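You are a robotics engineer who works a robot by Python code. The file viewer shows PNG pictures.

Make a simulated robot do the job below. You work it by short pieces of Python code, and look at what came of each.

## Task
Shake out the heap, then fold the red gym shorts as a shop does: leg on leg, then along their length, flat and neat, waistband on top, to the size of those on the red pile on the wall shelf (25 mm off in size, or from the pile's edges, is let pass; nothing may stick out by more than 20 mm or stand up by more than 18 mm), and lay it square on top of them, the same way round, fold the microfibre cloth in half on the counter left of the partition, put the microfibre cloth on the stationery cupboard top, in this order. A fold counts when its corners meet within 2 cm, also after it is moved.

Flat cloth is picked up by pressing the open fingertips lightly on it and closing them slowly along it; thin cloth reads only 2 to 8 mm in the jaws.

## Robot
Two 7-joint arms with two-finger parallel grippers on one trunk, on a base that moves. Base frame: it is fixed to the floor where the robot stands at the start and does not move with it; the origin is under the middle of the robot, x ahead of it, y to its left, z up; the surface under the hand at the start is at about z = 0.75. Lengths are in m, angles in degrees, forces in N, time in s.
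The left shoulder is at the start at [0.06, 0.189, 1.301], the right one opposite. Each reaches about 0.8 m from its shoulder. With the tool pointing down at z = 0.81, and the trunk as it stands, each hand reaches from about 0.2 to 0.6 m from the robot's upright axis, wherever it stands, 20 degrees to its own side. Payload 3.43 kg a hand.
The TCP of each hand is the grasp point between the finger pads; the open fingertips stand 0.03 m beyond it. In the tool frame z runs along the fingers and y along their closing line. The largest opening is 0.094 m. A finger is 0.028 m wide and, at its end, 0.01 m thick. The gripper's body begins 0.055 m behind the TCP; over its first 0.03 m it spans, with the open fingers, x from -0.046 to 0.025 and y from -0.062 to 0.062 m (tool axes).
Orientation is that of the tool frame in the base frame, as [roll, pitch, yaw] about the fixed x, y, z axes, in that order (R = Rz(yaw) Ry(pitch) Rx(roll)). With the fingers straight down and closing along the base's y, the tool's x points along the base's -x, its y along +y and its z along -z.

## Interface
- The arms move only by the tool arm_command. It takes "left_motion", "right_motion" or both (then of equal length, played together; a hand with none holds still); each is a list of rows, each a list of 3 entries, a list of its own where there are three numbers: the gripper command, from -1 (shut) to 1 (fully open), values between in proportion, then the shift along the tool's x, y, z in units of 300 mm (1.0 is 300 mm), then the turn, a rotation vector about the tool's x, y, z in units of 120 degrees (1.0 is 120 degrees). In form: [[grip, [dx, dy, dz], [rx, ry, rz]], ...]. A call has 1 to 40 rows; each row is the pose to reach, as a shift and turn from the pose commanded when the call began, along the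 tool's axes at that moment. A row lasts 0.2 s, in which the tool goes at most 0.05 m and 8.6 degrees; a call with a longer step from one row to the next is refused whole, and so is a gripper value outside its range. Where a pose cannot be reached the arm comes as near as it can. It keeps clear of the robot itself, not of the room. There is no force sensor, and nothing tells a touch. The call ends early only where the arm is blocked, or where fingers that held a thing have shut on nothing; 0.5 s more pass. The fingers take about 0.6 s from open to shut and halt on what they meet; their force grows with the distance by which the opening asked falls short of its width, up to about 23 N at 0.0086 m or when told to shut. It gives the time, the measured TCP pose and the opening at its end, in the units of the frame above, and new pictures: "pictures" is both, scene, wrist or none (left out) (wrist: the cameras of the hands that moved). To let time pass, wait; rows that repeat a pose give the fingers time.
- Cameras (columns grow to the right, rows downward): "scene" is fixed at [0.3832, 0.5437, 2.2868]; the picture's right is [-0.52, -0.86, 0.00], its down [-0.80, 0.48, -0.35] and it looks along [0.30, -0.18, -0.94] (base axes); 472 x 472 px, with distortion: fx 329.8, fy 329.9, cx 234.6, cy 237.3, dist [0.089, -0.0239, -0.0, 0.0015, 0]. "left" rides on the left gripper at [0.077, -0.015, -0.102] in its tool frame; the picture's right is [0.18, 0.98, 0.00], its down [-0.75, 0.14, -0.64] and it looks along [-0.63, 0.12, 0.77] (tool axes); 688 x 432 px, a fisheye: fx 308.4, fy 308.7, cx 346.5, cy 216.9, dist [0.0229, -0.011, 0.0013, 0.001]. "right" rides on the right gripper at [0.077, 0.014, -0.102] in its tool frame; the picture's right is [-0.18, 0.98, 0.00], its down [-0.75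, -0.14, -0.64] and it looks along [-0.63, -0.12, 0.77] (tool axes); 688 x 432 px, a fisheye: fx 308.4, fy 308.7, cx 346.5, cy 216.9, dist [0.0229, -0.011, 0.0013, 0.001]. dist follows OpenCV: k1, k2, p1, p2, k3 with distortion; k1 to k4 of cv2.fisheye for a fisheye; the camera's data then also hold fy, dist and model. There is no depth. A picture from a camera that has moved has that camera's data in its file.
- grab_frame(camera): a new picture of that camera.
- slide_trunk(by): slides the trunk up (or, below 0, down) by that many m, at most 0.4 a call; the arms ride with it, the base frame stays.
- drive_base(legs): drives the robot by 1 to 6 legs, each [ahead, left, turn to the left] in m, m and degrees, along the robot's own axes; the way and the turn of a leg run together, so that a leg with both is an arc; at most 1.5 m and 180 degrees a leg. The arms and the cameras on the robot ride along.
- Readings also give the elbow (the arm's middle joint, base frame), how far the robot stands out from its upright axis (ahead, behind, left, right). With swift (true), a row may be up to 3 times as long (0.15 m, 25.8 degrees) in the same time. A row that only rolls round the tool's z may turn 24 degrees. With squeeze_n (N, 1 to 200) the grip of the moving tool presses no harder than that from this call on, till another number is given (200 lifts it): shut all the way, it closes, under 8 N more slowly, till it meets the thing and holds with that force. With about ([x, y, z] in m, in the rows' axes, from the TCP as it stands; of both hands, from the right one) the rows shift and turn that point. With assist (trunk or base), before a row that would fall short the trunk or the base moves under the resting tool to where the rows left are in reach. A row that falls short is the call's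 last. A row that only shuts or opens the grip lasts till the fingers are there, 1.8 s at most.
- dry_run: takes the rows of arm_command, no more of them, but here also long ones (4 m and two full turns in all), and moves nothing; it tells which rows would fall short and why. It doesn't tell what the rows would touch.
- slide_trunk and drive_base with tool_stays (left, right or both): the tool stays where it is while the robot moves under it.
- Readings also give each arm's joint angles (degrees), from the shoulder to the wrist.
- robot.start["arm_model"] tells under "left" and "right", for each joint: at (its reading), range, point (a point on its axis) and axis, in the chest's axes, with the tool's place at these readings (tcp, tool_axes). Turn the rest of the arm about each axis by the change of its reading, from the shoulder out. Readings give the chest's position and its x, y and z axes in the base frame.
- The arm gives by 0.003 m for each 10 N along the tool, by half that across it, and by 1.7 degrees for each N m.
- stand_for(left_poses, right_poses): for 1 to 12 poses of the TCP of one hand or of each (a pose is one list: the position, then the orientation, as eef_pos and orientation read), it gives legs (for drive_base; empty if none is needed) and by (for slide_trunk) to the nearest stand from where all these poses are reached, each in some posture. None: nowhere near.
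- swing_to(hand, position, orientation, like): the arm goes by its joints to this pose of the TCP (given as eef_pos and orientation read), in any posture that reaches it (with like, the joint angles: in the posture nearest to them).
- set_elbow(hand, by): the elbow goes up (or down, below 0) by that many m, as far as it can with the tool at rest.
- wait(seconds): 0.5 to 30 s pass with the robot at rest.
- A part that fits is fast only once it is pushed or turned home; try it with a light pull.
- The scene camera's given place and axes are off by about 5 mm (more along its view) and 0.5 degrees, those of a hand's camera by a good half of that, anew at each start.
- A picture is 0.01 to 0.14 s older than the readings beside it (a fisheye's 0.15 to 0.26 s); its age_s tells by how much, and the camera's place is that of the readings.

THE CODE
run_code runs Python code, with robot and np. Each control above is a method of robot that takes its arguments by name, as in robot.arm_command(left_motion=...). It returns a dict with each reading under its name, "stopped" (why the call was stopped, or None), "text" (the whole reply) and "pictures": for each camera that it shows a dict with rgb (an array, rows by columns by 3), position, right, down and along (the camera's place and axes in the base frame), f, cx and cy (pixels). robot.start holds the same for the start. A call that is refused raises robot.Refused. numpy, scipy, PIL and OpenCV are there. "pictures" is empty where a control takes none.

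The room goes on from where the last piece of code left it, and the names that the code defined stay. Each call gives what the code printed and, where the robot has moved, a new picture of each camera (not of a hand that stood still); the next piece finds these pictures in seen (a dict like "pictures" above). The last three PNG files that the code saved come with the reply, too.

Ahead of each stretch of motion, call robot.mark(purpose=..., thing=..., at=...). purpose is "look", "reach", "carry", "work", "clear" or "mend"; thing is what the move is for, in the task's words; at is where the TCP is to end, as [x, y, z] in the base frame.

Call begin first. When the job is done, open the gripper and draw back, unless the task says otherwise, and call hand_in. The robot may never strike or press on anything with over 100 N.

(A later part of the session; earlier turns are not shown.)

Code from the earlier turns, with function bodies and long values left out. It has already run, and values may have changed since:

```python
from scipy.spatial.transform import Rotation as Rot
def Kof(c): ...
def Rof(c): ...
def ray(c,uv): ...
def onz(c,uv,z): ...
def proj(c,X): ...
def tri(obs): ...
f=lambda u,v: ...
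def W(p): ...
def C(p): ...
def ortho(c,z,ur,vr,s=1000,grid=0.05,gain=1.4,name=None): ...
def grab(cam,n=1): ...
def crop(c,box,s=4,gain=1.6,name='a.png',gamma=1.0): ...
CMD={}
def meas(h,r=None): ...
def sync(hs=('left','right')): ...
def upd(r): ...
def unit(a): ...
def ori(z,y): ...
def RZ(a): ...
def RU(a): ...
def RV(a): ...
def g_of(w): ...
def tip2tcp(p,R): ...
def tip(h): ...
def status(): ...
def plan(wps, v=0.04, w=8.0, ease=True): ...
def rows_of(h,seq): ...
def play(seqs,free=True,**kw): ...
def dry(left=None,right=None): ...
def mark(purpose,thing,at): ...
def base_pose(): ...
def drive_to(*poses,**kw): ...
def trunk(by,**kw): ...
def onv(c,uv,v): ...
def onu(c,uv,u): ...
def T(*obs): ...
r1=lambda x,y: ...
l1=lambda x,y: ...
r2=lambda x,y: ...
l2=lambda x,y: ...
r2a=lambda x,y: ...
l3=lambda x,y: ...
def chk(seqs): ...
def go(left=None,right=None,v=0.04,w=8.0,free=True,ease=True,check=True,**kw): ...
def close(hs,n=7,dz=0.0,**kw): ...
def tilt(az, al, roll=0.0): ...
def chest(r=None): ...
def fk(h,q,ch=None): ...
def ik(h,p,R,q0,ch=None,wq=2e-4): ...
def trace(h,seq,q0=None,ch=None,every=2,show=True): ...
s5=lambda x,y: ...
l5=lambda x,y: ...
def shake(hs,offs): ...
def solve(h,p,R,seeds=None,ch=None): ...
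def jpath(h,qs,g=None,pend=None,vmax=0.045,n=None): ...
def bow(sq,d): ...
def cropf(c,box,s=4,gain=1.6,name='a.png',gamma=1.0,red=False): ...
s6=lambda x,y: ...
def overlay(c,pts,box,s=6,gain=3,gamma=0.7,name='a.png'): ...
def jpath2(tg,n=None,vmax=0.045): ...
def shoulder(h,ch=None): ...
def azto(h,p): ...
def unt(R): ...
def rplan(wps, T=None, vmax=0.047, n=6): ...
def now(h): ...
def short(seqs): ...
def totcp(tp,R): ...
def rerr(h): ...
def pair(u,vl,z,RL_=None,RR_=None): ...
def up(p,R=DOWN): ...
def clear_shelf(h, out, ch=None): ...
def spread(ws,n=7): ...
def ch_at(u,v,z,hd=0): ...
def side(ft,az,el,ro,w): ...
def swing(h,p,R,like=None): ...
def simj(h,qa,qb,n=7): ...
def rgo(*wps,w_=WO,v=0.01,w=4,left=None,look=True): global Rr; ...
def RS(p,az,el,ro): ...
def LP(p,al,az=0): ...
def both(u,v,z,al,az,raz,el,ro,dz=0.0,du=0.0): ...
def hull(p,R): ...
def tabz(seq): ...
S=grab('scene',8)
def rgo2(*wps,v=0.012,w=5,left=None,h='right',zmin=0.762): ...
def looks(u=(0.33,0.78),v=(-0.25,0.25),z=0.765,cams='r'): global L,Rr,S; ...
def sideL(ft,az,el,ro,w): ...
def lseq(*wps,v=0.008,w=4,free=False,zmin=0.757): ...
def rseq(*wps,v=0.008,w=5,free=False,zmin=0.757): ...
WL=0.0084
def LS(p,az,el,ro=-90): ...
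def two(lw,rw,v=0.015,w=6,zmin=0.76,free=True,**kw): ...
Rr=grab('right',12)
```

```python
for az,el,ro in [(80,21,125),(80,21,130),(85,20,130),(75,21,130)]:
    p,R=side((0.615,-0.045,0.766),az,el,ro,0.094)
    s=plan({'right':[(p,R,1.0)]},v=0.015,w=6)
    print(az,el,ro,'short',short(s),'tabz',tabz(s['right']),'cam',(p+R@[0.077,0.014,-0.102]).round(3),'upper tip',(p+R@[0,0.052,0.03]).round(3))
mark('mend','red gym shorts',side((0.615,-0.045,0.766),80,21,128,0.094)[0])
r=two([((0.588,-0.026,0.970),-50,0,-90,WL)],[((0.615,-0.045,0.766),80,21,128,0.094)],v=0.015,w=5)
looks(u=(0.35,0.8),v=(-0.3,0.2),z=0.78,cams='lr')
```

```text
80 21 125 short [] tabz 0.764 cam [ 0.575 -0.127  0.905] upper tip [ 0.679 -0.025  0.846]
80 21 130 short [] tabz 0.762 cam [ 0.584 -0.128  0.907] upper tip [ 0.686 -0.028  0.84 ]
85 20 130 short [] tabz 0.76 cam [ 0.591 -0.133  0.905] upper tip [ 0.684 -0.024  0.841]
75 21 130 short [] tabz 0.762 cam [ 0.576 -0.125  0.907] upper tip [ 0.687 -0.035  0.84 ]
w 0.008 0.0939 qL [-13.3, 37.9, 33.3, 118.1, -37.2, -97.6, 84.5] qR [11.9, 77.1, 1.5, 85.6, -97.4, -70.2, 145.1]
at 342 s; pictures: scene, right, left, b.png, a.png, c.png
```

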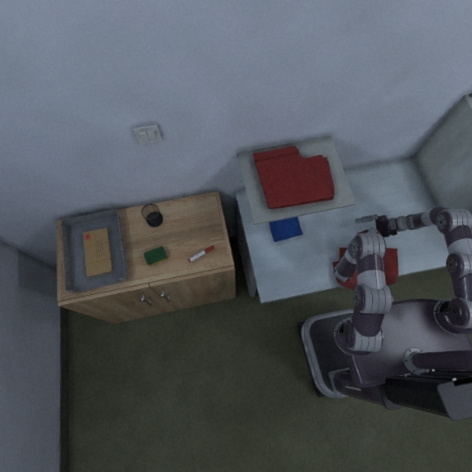

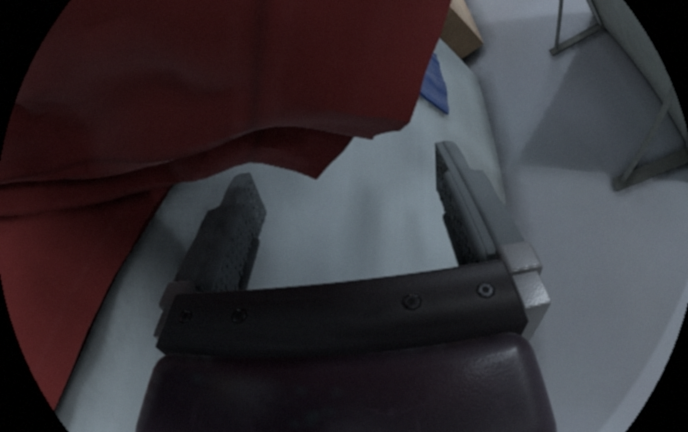

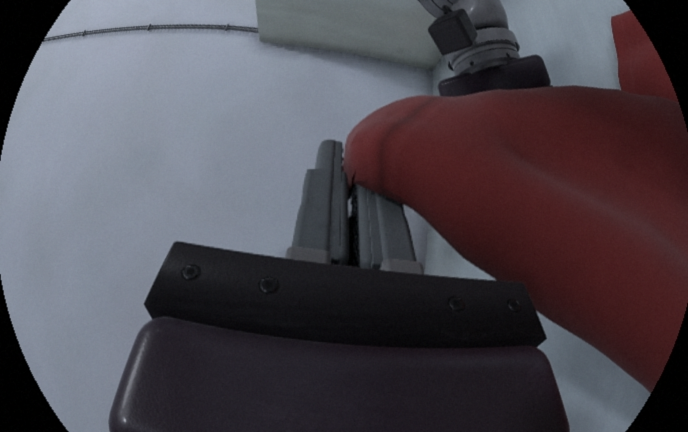

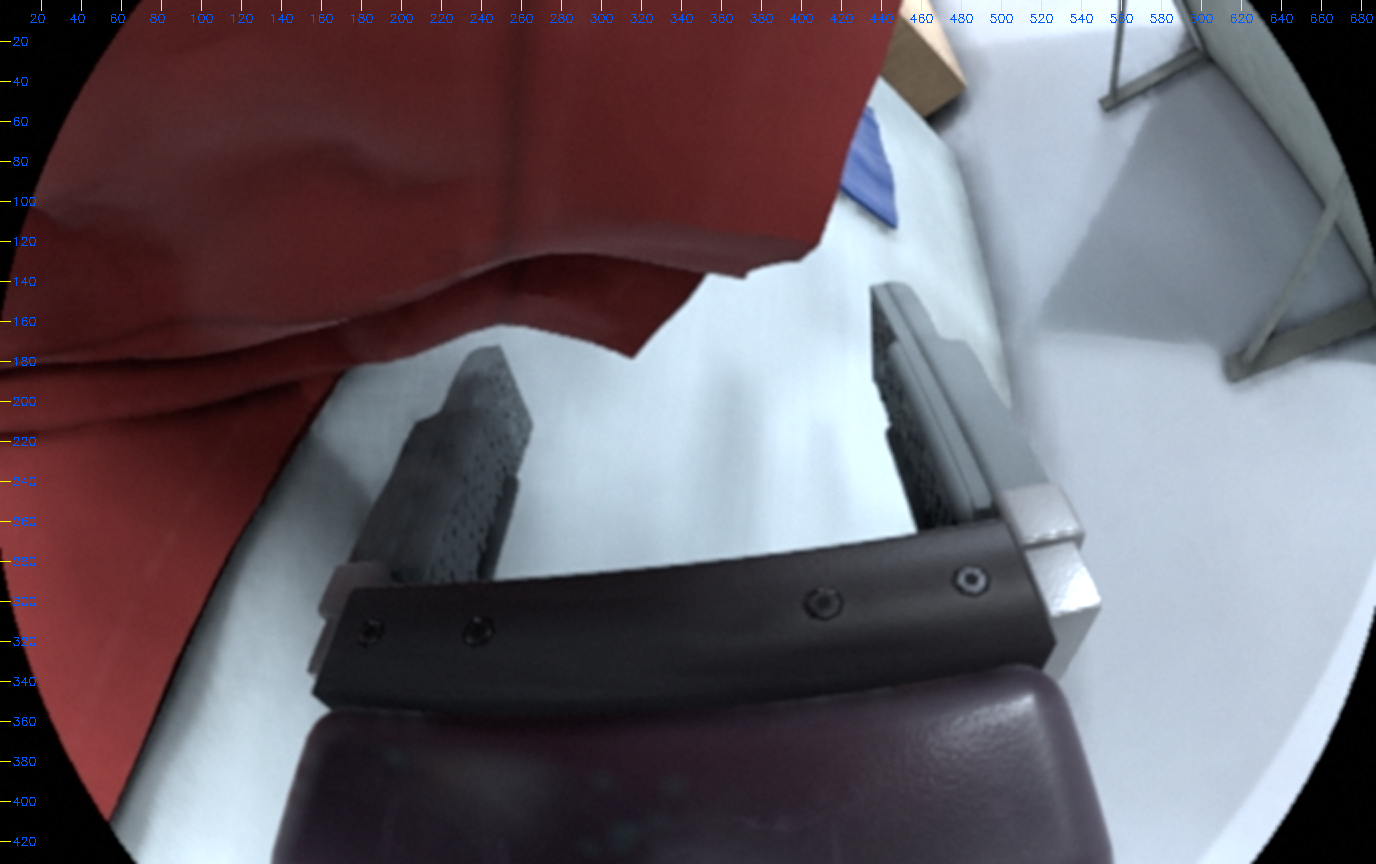

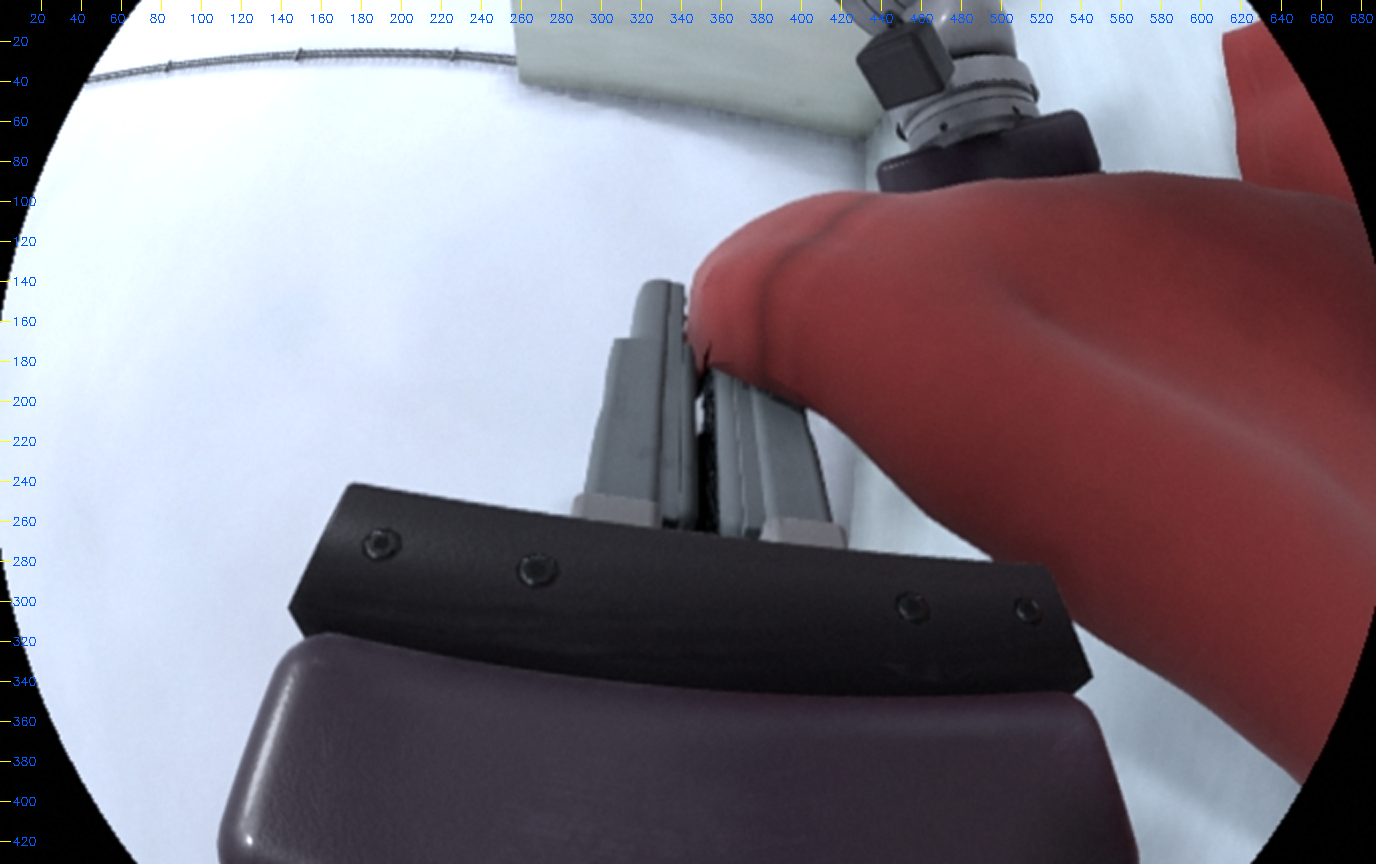

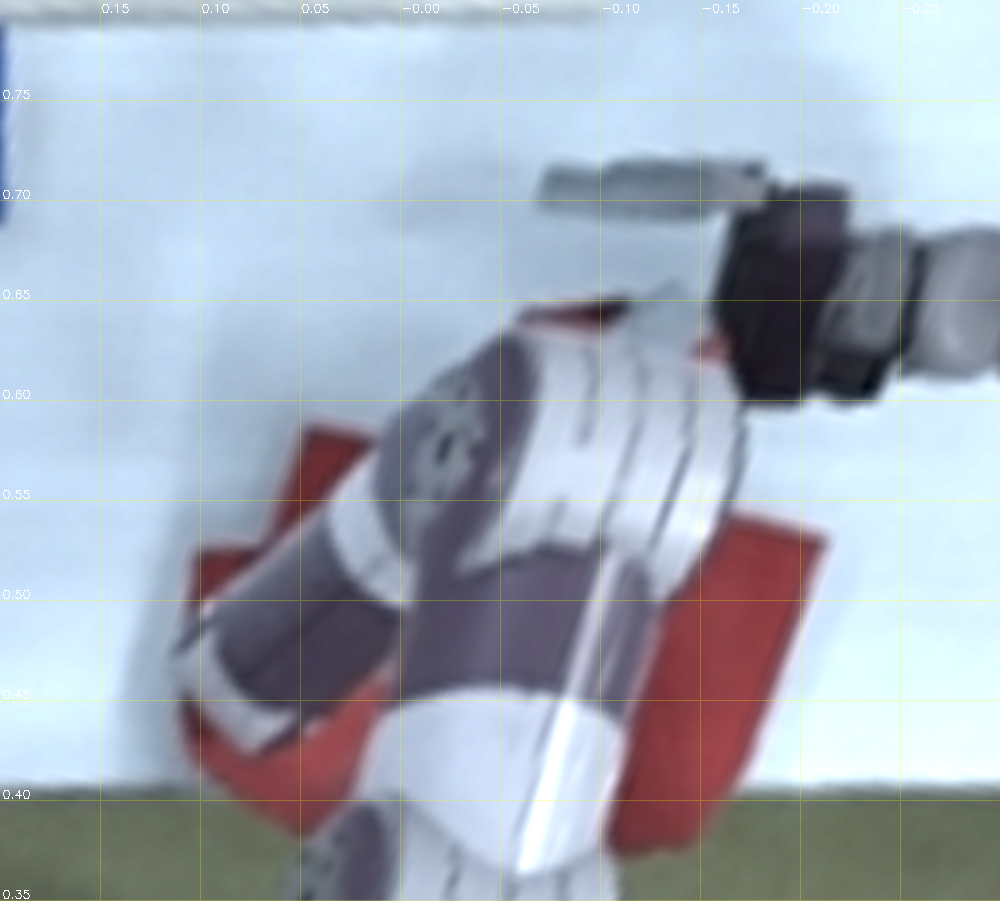

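```python
Rr=grab('right',12); L=grab('left',8)
cropf(Rr,(140,60,460,240),s=4,gain=4,name='a.png',gamma=0.8)
pc=C(Rr['position']); print('cam',pc.round(3))
for n,px in [('inner corner',(316,178)),('inner stitch?',(255,162)),('inner edge up',(352,136)),('outer corner',(372,138)),('outer bulge edge',(408,122)),('outer stitch',(254,128)),('outer edge top',(448,0)),('stitch top',(262,0)),('tip',(248,173)),('tip2',(265,212))]:
    d=C(ray(Rr,[px]))[0]; d/=np.linalg.norm(d)
    print(n,d.round(2),[(pc+t*d).round(3).tolist() for t in (0.07,0.09,0.11,0.13,0.15,0.17)])
R0=Rr; L0=L
```

```text
cam [ 0.58  -0.128  0.907]
inner corner [ 0.38  0.56 -0.74] [[0.607, -0.089, 0.856], [0.615, -0.078, 0.841], [0.622, -0.066, 0.826], [0.63, -0.055, 0.811], [0.638, -0.044, 0.797], [0.645, -0.033, 0.782]]
inner stitch? [ 0.19  0.56 -0.81] [[0.594, -0.089, 0.851], [0.597, -0.077, 0.835], [0.601, -0.066, 0.818], [0.605, -0.055, 0.802], [0.609, -0.044, 0.786], [0.613, -0.033, 0.77]]
inner edge up [ 0.41  0.68 -0.61] [[0.609, -0.08, 0.865], [0.618, -0.067, 0.852], [0.626, -0.053, 0.84], [0.634, -0.04, 0.828], [0.642, -0.026, 0.816], [0.651, -0.013, 0.804]]
outer corner [ 0.47  0.68 -0.57] [[0.613, -0.08, 0.867], [0.622, -0.067, 0.856], [0.632, -0.053, 0.844], [0.641, -0.04, 0.833], [0.65, -0.026, 0.821], [0.659, -0.013, 0.81]]
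outer bulge edge [ 0.52  0.71 -0.47] [[0.617, -0.078, 0.875], [0.627, -0.063, 0.865], [0.638, -0.049, 0.856], [0.648, -0.035, 0.847], [0.659, -0.02, 0.837], [0.669, -0.006, 0.828]]
outer stitch [ 0.14  0.64 -0.76] [[0.59, -0.083, 0.854], [0.593, -0.07, 0.839], [0.596, -0.057, 0.824], [0.599, -0.045, 0.809], [0.601, -0.032, 0.794], [0.604, -0.019, 0.779]]
outer edge top [ 0.37  0.92 -0.15] [[0.606, -0.063, 0.897], [0.614, -0.045, 0.894], [0.621, -0.027, 0.891], [0.629, -0.009, 0.888], [0.636, 0.01, 0.885], [0.644, 0.028, 0.882]]
stitch top [-0.04  0.87 -0.49] [[0.577, -0.067, 0.873], [0.576, -0.049, 0.863], [0.575, -0.032, 0.854], [0.574, -0.014, 0.844], [0.574, 0.003, 0.834], [0.573, 0.021, 0.824]]
tip [ 0.19  0.52 -0.83] [[0.593, -0.091, 0.849], [0.597, -0.08, 0.832], [0.601, -0.07, 0.816], [0.604, -0.059, 0.799], [0.608, -0.049, 0.783], [0.612, -0.038, 0.766]]
tip2 [ 0.28  0.43 -0.86] [[0.6, -0.097, 0.847], [0.606, -0.089, 0.83], [0.611, -0.08, 0.813], [0.617, -0.071, 0.796], [0.623, -0.063, 0.779], [0.628, -0.054, 0.762]]
at 342 s; pictures: a.png
```

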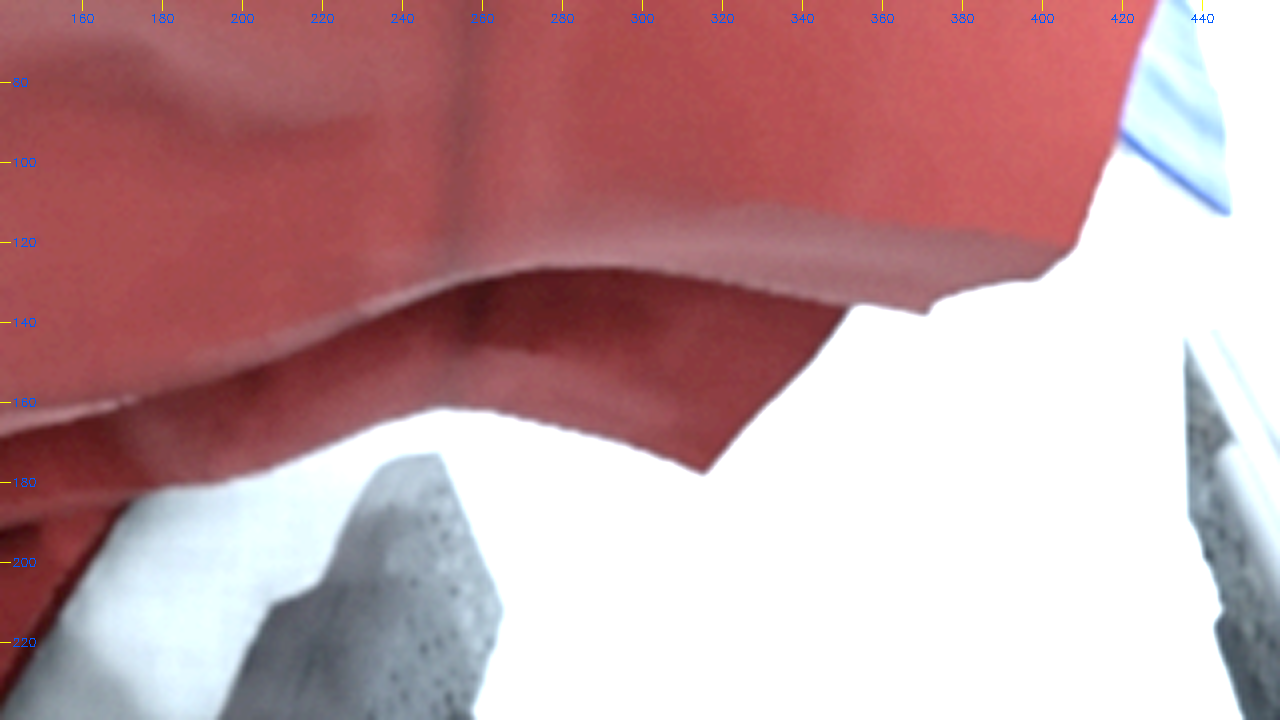

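```python
def RU(a): return Rot.from_rotvec([np.radians(a),0,0]).as_matrix()
def LB(ft,beta,az=-50,el=0,yaw=0):
    R0=tilt(az,90-el,-90); R=RZ(yaw)@RU(beta)@R0
    return np.array(ft,float)-R[:,1]*(WL/2+0.005)-0.03*R[:,2],R
p,R=LB((0.588,-0.026,0.970),0); print(p,CMD['left'][0],np.abs(R-CMD['left'][1]).max())
for b in (45,60,75,90):
    p,R=LB((0.595,-0.04,0.995),b)
    s=plan({'left':[(p,R,-1.0)]},v=0.015,w=6)
    print(b,R[:,2].round(2),R[:,1].round(2),short(s),len(s['left']))
```

```text
[ 0.5687 -0.003   0.9792] [ 0.5686 -0.0023  0.9785] 0.004005831136381532
45 [ 0.64 -0.54 -0.54] [ 0.    0.71 -0.71] [] 8
60 [ 0.64 -0.38 -0.66] [ 0.    0.87 -0.5 ] [] 11
75 [ 0.64 -0.2  -0.74] [ 0.    0.97 -0.26] [] 13
90 [ 0.64  0.   -0.77] [0. 1. 0.] [] 16
at 342 s; pictures: scene
```

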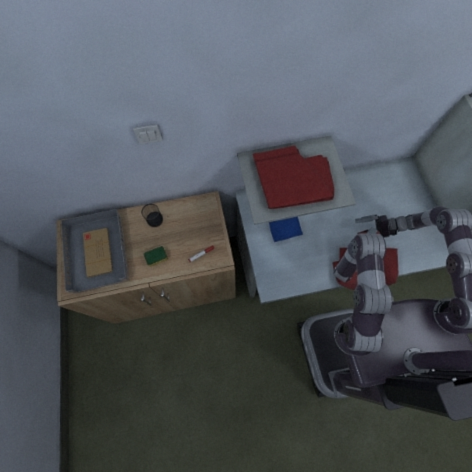

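```python
p,R=LB((0.592,-0.045,0.980),70)
s=plan({'left':[(p,R,-1.0)]},v=0.015,w=7)
tr=trace('left',s['left'],every=3)
mark('mend','red gym shorts',p)
r=play(s); print(r['stopped'],r['left_grip_width'],r['left_joint angles'])
looks(u=(0.35,0.8),v=(-0.3,0.2),z=0.78,cams='lr')
```

```text
0 [-14.  37.  33. 119. -36. -95.  84.] err 0.000 0.0 elb [0.44 0.15 1.26] wr [0.44 0.15 0.99]
3 [-19.  26.  26. 126. -29. -70.  75.] err 0.000 0.0 elb [0.4  0.14 1.32] wr [0.44 0.13 1.05]
6 [-29.  19.  19. 127. -14. -42.  61.] err 0.000 0.0 elb [0.35 0.13 1.36] wr [0.44 0.08 1.11]
9 [-38.  21.   8. 124.  29. -20.  15.] err 0.000 0.0 elb [0.32 0.11 1.38] wr [0.44 0.02 1.15]
10 [-40.  23.   6. 124.  38. -19.   6.] err 0.000 0.0 elb [0.32 0.11 1.38] wr [0.44 0.01 1.15]
None 0.0072 [-39.4, 20.6, 8.9, 122.8, 38.3, -18.7, 5.1]
at 345 s; pictures: scene, left, b.png, a.png, c.png
```

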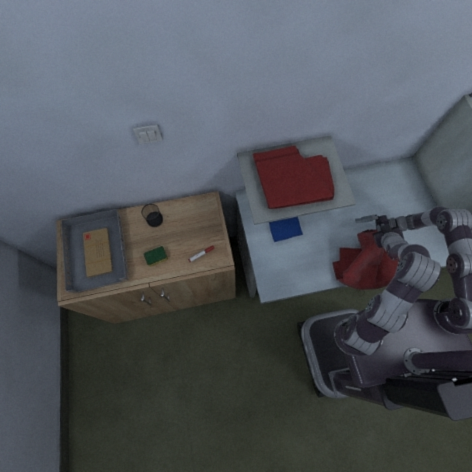

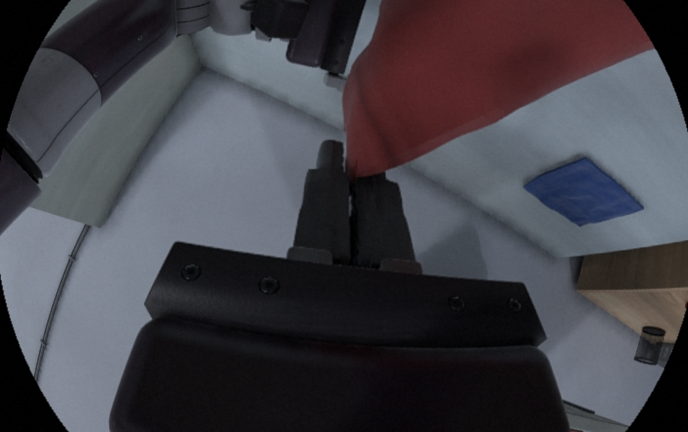

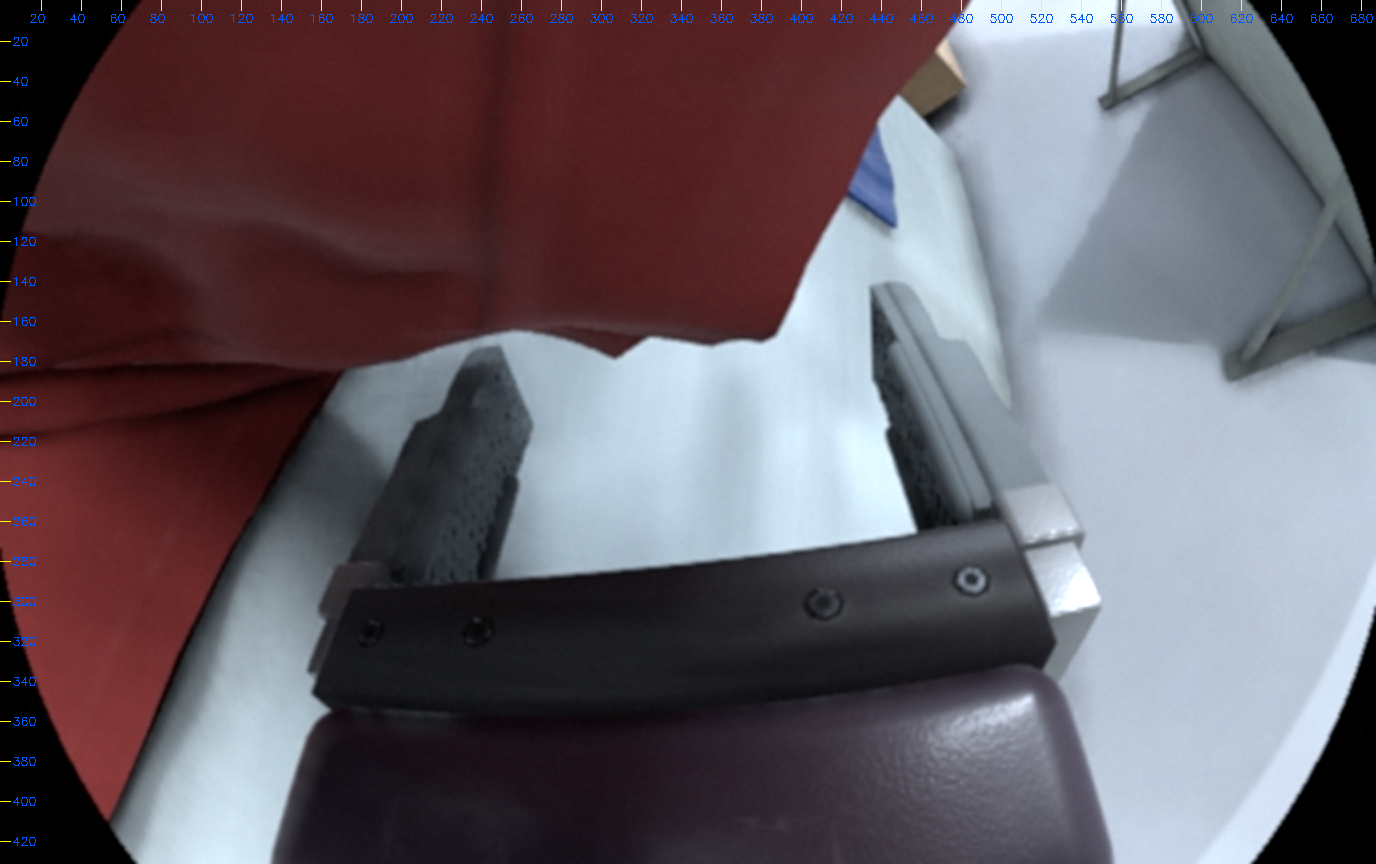

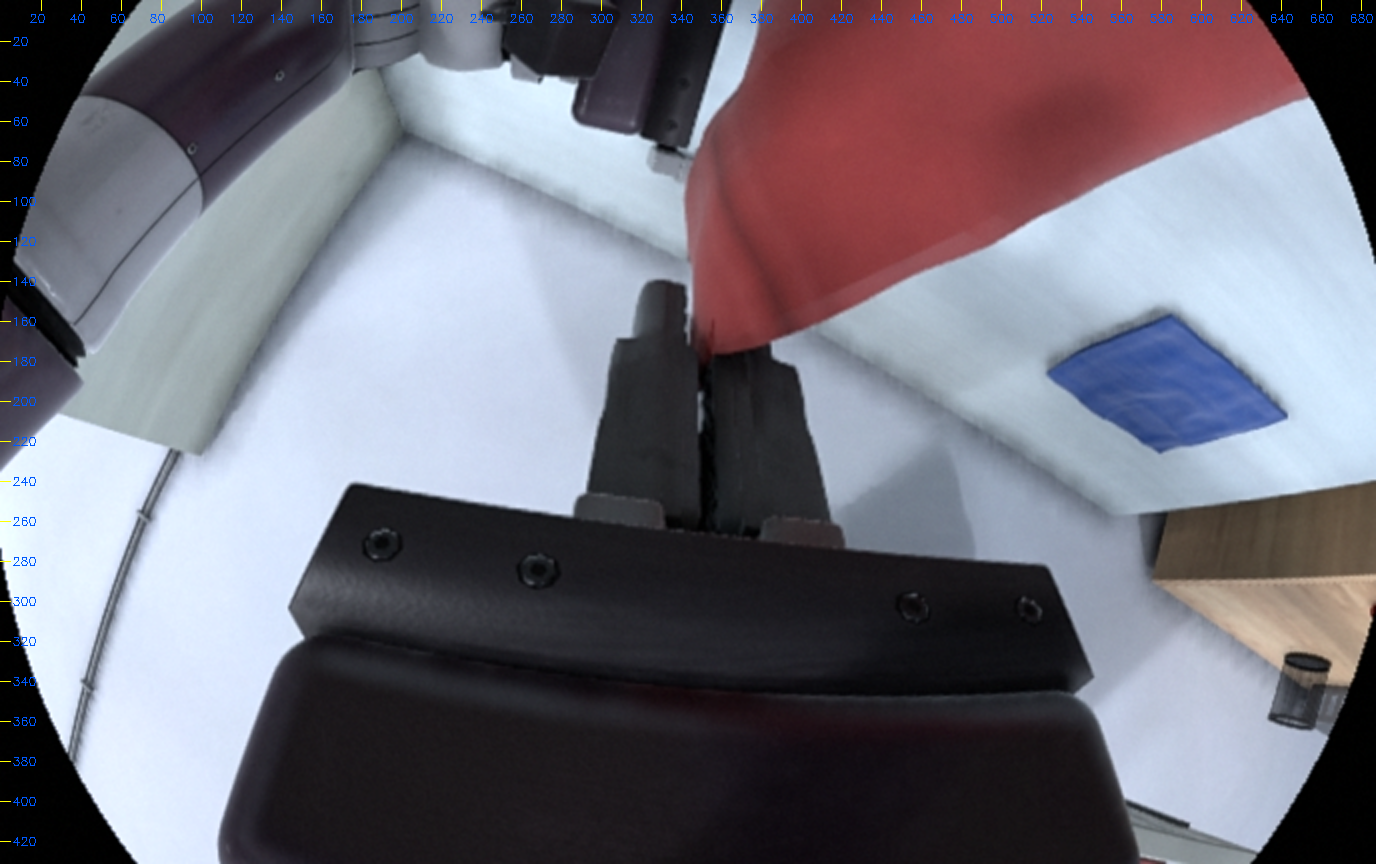

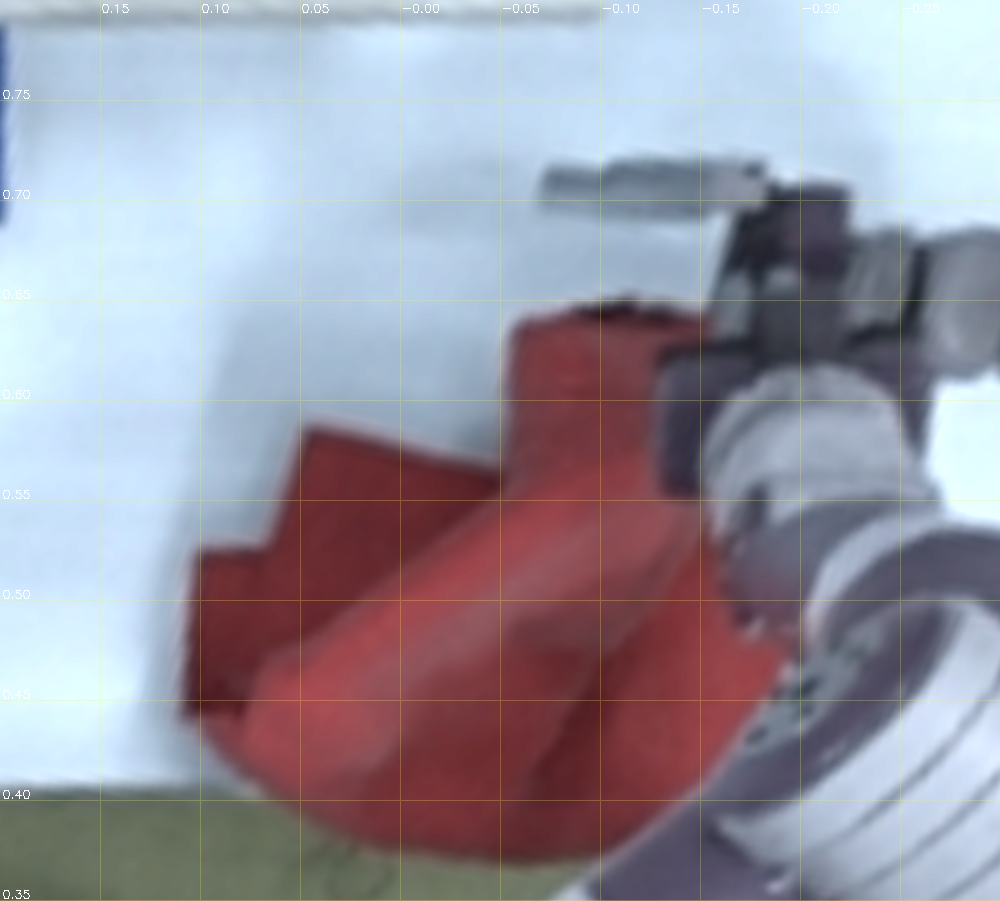

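```python
R1=Rr; L1=L
for el in (21,10,0,-10,-20):
  for ro in (110,120,130):
    p,R=side((0,0,0),80,el,ro,0.094); H=hull(p,R); wc=p-0.205*R[:,2]
    print(el,ro,'cam',(p+R@[0.077,0.014,-0.102]).round(3),'upper',(p+R@[0,0.052,0.03]).round(3),'low %.3f'%H[:,2].min(),'wrist z %.3f'%wc[2])
cropf(grab('left',10),(300,100,420,220),s=8,gain=3,name='a.png',gamma=0.8)
cropf(L0,(300,100,420,220),s=8,gain=3,name='b.png',gamma=0.8)
```

```text
21 110 cam [-0.065 -0.082  0.13 ] upper [0.041 0.028 0.091] low 0.007 wrist z 0.130
21 120 cam [-0.049 -0.082  0.137] upper [0.057 0.023 0.084] low 0.001 wrist z 0.126
21 130 cam [-0.031 -0.083  0.141] upper [0.071 0.017 0.074] low -0.004 wrist z 0.121
10 110 cam [-0.069 -0.104  0.11 ] upper [0.038 0.011 0.096] low -0.010 wrist z 0.089
10 120 cam [-0.053 -0.106  0.117] upper [0.054 0.006 0.089] low -0.016 wrist z 0.085
10 130 cam [-0.036 -0.108  0.121] upper [0.068 0.002 0.078] low -0.022 wrist z 0.080
0 110 cam [-0.072 -0.121  0.088] upper [ 0.035 -0.006  0.098] low -0.025 wrist z 0.049
0 120 cam [-0.056 -0.124  0.096] upper [ 0.051 -0.009  0.09 ] low -0.032 wrist z 0.045
0 130 cam [-0.039 -0.127  0.1  ] upper [ 0.066 -0.012  0.08 ] low -0.037 wrist z 0.040
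-10 110 cam [-0.074 -0.134  0.064] upper [ 0.032 -0.023  0.096] low -0.045 wrist z 0.007
-10 120 cam [-0.059 -0.139  0.071] upper [ 0.048 -0.024  0.089] low -0.051 wrist z 0.004
-10 130 cam [-0.042 -0.142  0.076] upper [ 0.063 -0.025  0.078] low -0.057 wrist z -0.002
-20 110 cam [-0.076 -0.143  0.038] upper [ 0.029 -0.039  0.092] low -0.063 wrist z -0.034
-20 120 cam [-0.06  -0.149  0.045] upper [ 0.046 -0.039  0.085] low -0.069 wrist z -0.038
-20 130 cam [-0.044 -0.153  0.049] upper [ 0.061 -0.038  0.075] low -0.074 wrist z -0.043
at 345 s; pictures: a.png, b.png
```

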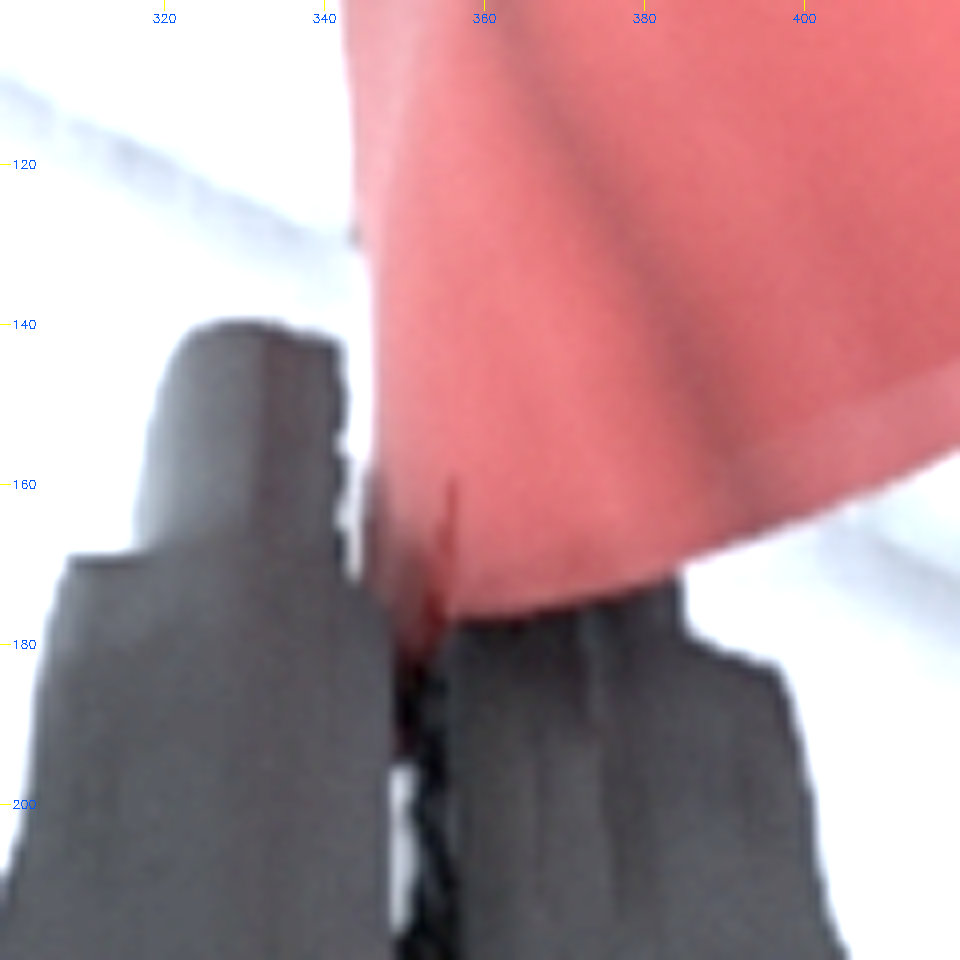

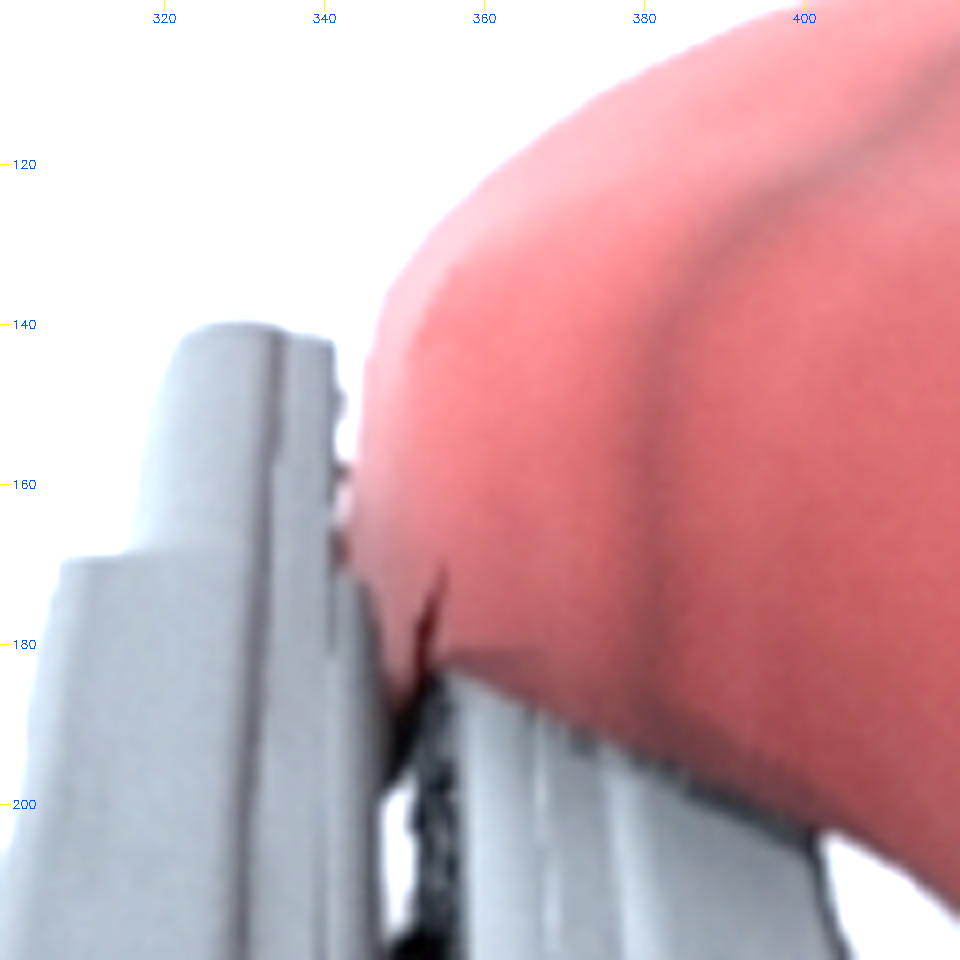

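```python
def RS(ft,az,el,ro,w=0.094): return side(ft,az,el,ro,w)+(g_of(w) if w>0.009 else -1.0,)
def mv(l=None,r=None,v=0.012,w=5,zmin=0.758,free=True,**kw):
    d={}
    if l: d['left']=l
    if r: d['right']=r
    s=plan(d,v=v,w=w); sh=short(s); tz=min(tabz(s[h]) for h in s); assert not sh and tz>zmin,(sh,tz)
    r_=play(s,free=free,**kw)
    if r_['stopped']: print(r_['text'])
    print('w',r_['left_grip_width'],r_['right_grip_width'],'qL',r_['left_joint angles'],'qR',r_['right_joint angles'],'tabz',tz); return r_
mark('mend','red gym shorts',RS((0.615,-0.03,0.793),80,5,122)[0])
r=mv([LB((0.592,-0.045,1.005),70)+(-1.0,),LB((0.592,-0.045,1.005),70)+(-1.0,)],[RS((0.615,-0.05,0.785),80,11,124),RS((0.615,-0.03,0.793),80,5,122)])
looks(u=(0.35,0.8),v=(-0.3,0.2),z=0.78,cams='r')
cropf(Rr,(140,60,460,260),s=4,gain=4,name='a.png',gamma=0.8)
```

```text
w 0.0076 0.0939 qL [-39.5, 18.9, 4.8, 124.6, 47.0, -16.1, -4.1] qR [13.4, 81.5, 2.6, 81.9, -94.1, -85.8, 135.8] tabz 0.765
at 346 s; pictures: scene, right, left, b.png, c.png, a.png
```

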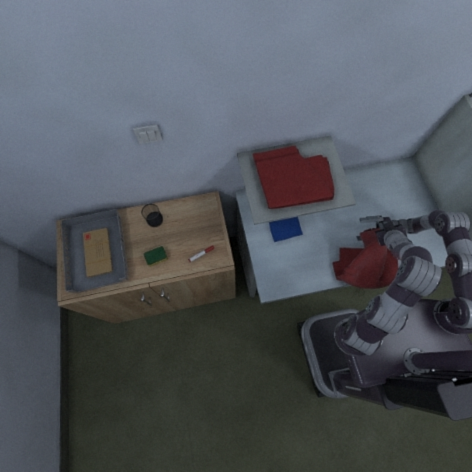

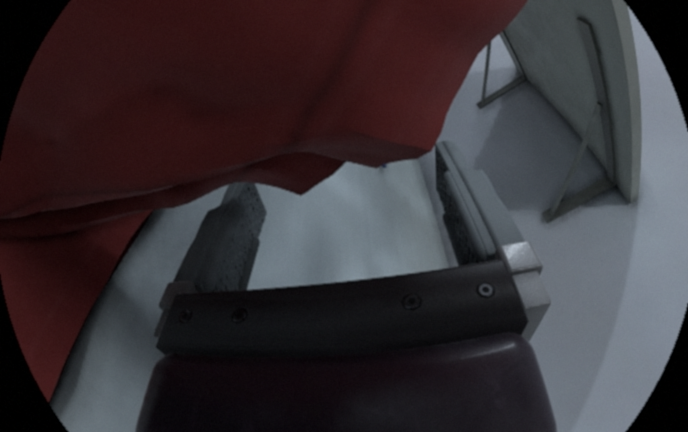

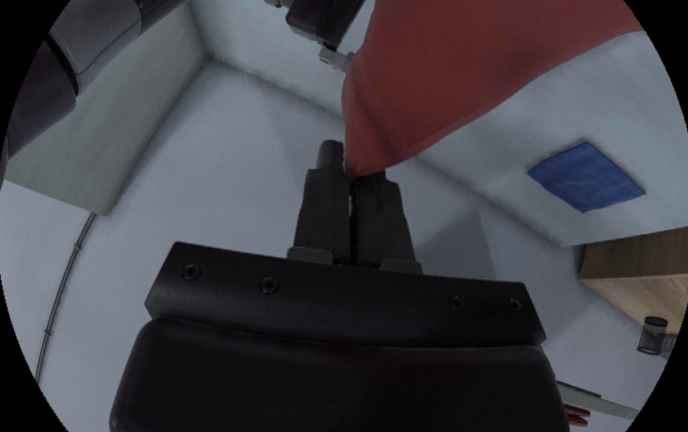

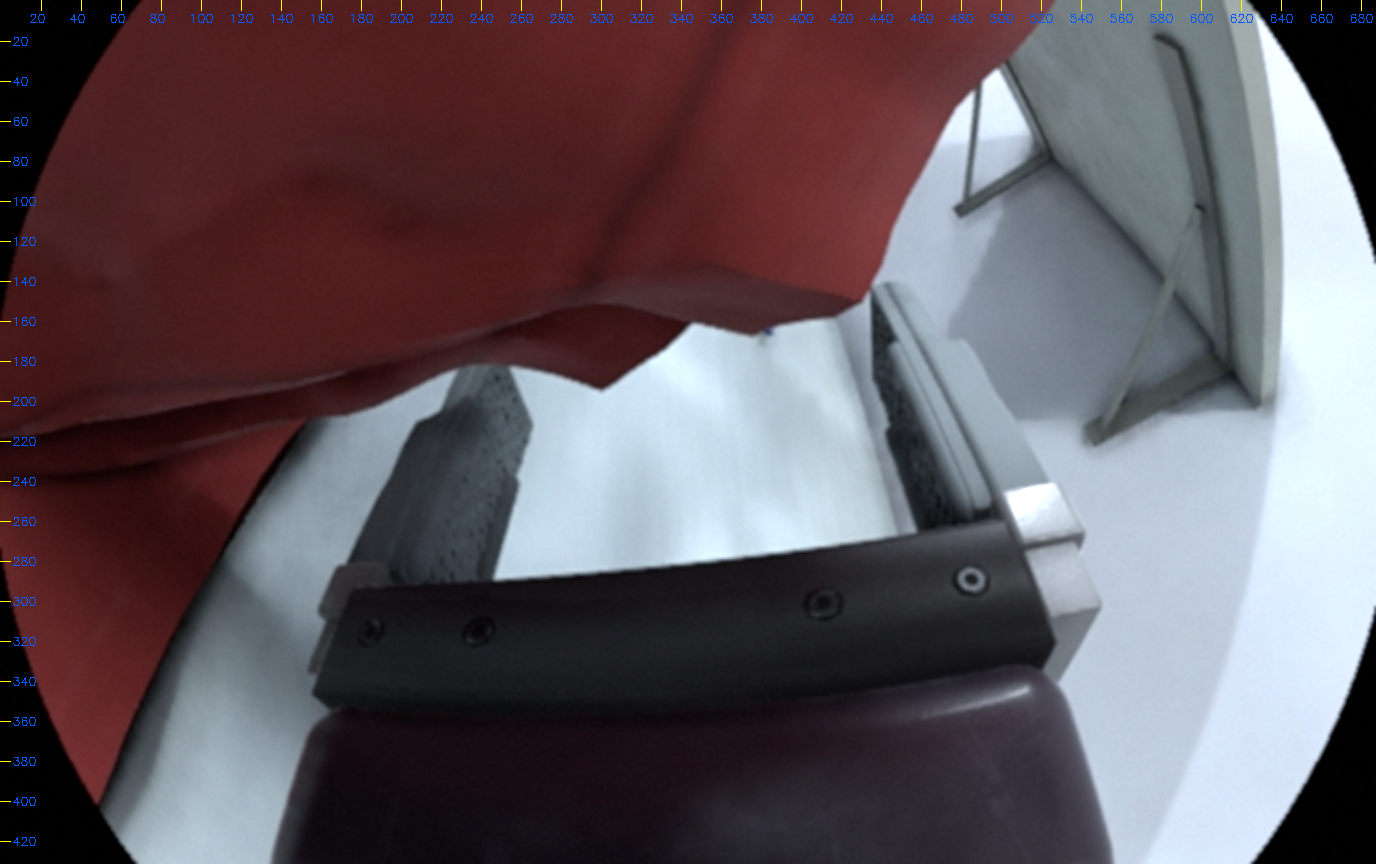

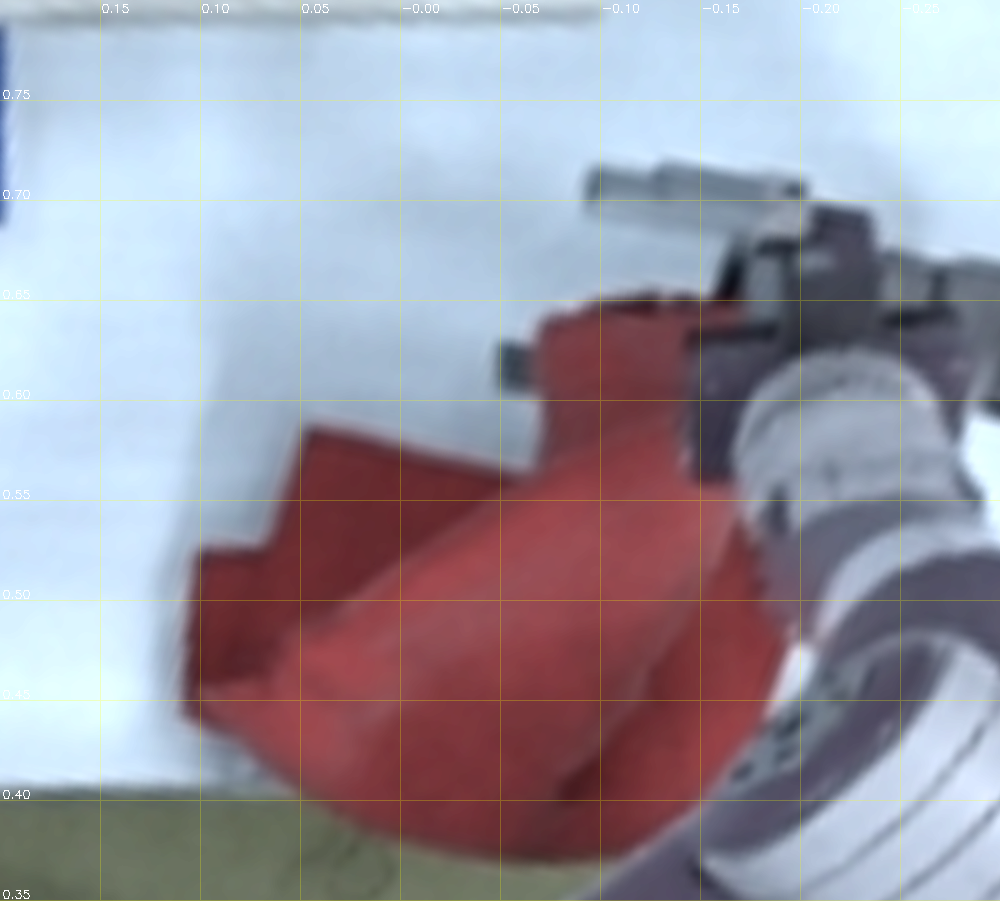

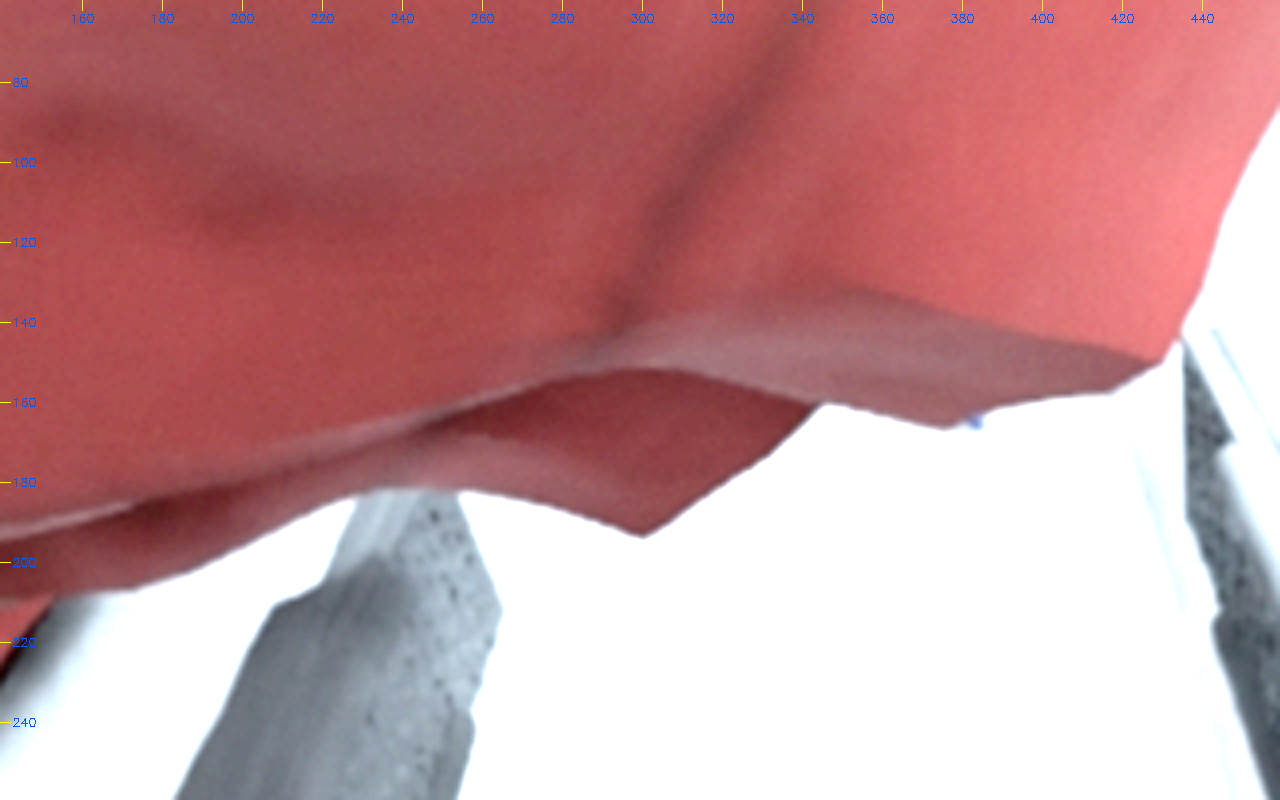

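```python
R2=Rr
def sh_(c,d): c=dict(c); c['position']=np.array(c['position'])+W(np.array(d,float)); return c
R1s=sh_(R1,(0,0,0.025))
for n,a,b in [('inner corner',(307,178),(300,194)),('inner stitch',(250,165),(237,182)),('outer corner',(355,172),(376,166)),('outer bulge',(388,166),(430,150)),('outer stitch',(243,158),(293,143))]:
    X,e=T((R1s,a),(R2,b)); print(n,X.round(3),np.round(e,4))
px=proj(S,W(np.array([0.64,-0.07,0.78])))[0]; print('scene inner corner',T((S,px),(R2,(300,194))))
print('tip',tip('left').round(3),CMD['right'][0].round(3))
cropf(S,(330,205,410,295),s=12,gain=2.2,name='a.png')
```

```text
inner corner [ 0.635 -0.039  0.813] [0.002 0.002]
inner stitch [ 0.61  -0.032  0.791] [0.0022 0.0022]
outer corner [ 0.628 -0.065  0.864] [0.0021 0.0021]
outer bulge [ 0.624 -0.078  0.885] [0.0011 0.0011]
outer stitch [ 0.594 -0.077  0.859] [0.0004 0.0004]
scene inner corner (array([ 0.6266, -0.0498,  0.8224]), [0.0005, 0.0005])
tip [ 0.591 -0.054  1.009] [ 0.637 -0.061  0.84 ]
at 346 s; pictures: a.png
```

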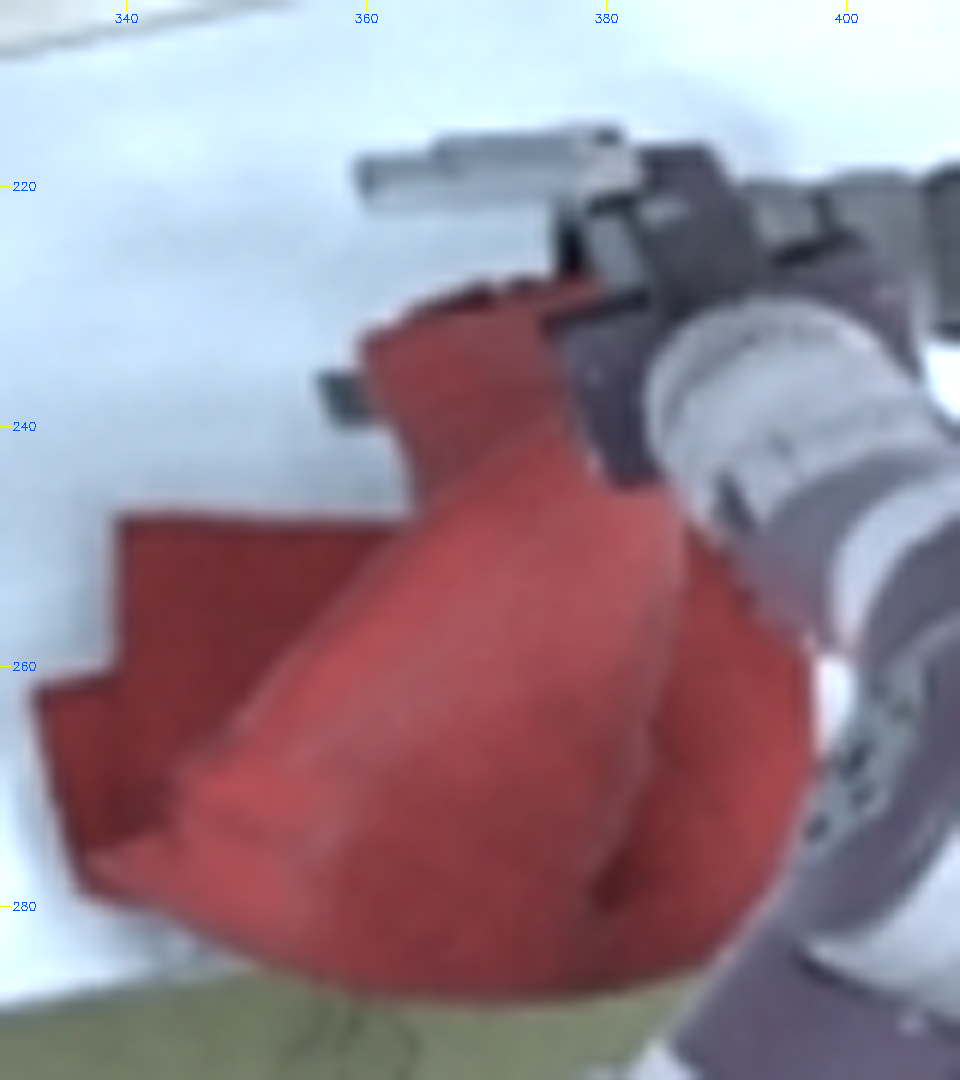

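```python
LBs=lambda ft,b,**k: LB(ft,b,**k)+(-1.0,)
mark('mend','red gym shorts',RS((0.613,-0.014,0.794),80,1,119)[0])
r=mv([LBs((0.592,-0.045,1.013),70),LBs((0.592,-0.045,1.012),70),LBs((0.592,-0.045,0.985),70)],[RS((0.615,-0.028,0.793),80,4,121),RS((0.613,-0.014,0.794),80,1,119),RS((0.613,-0.014,0.794),80,1,119)],v=0.008)
looks(u=(0.35,0.8),v=(-0.3,0.2),z=0.80,cams='r')
cropf(Rr,(140,100,460,300),s=4,gain=4,name='a.png',gamma=0.8)
```

```text
w 0.0072 0.0939 qL [-39.5, 20.0, 9.0, 122.9, 38.9, -18.8, 4.4] qR [11.7, 83.5, 3.3, 80.4, -91.8, -89.3, 131.4] tabz 0.764
at 349 s; pictures: scene, right, left, b.png, c.png, a.png
```

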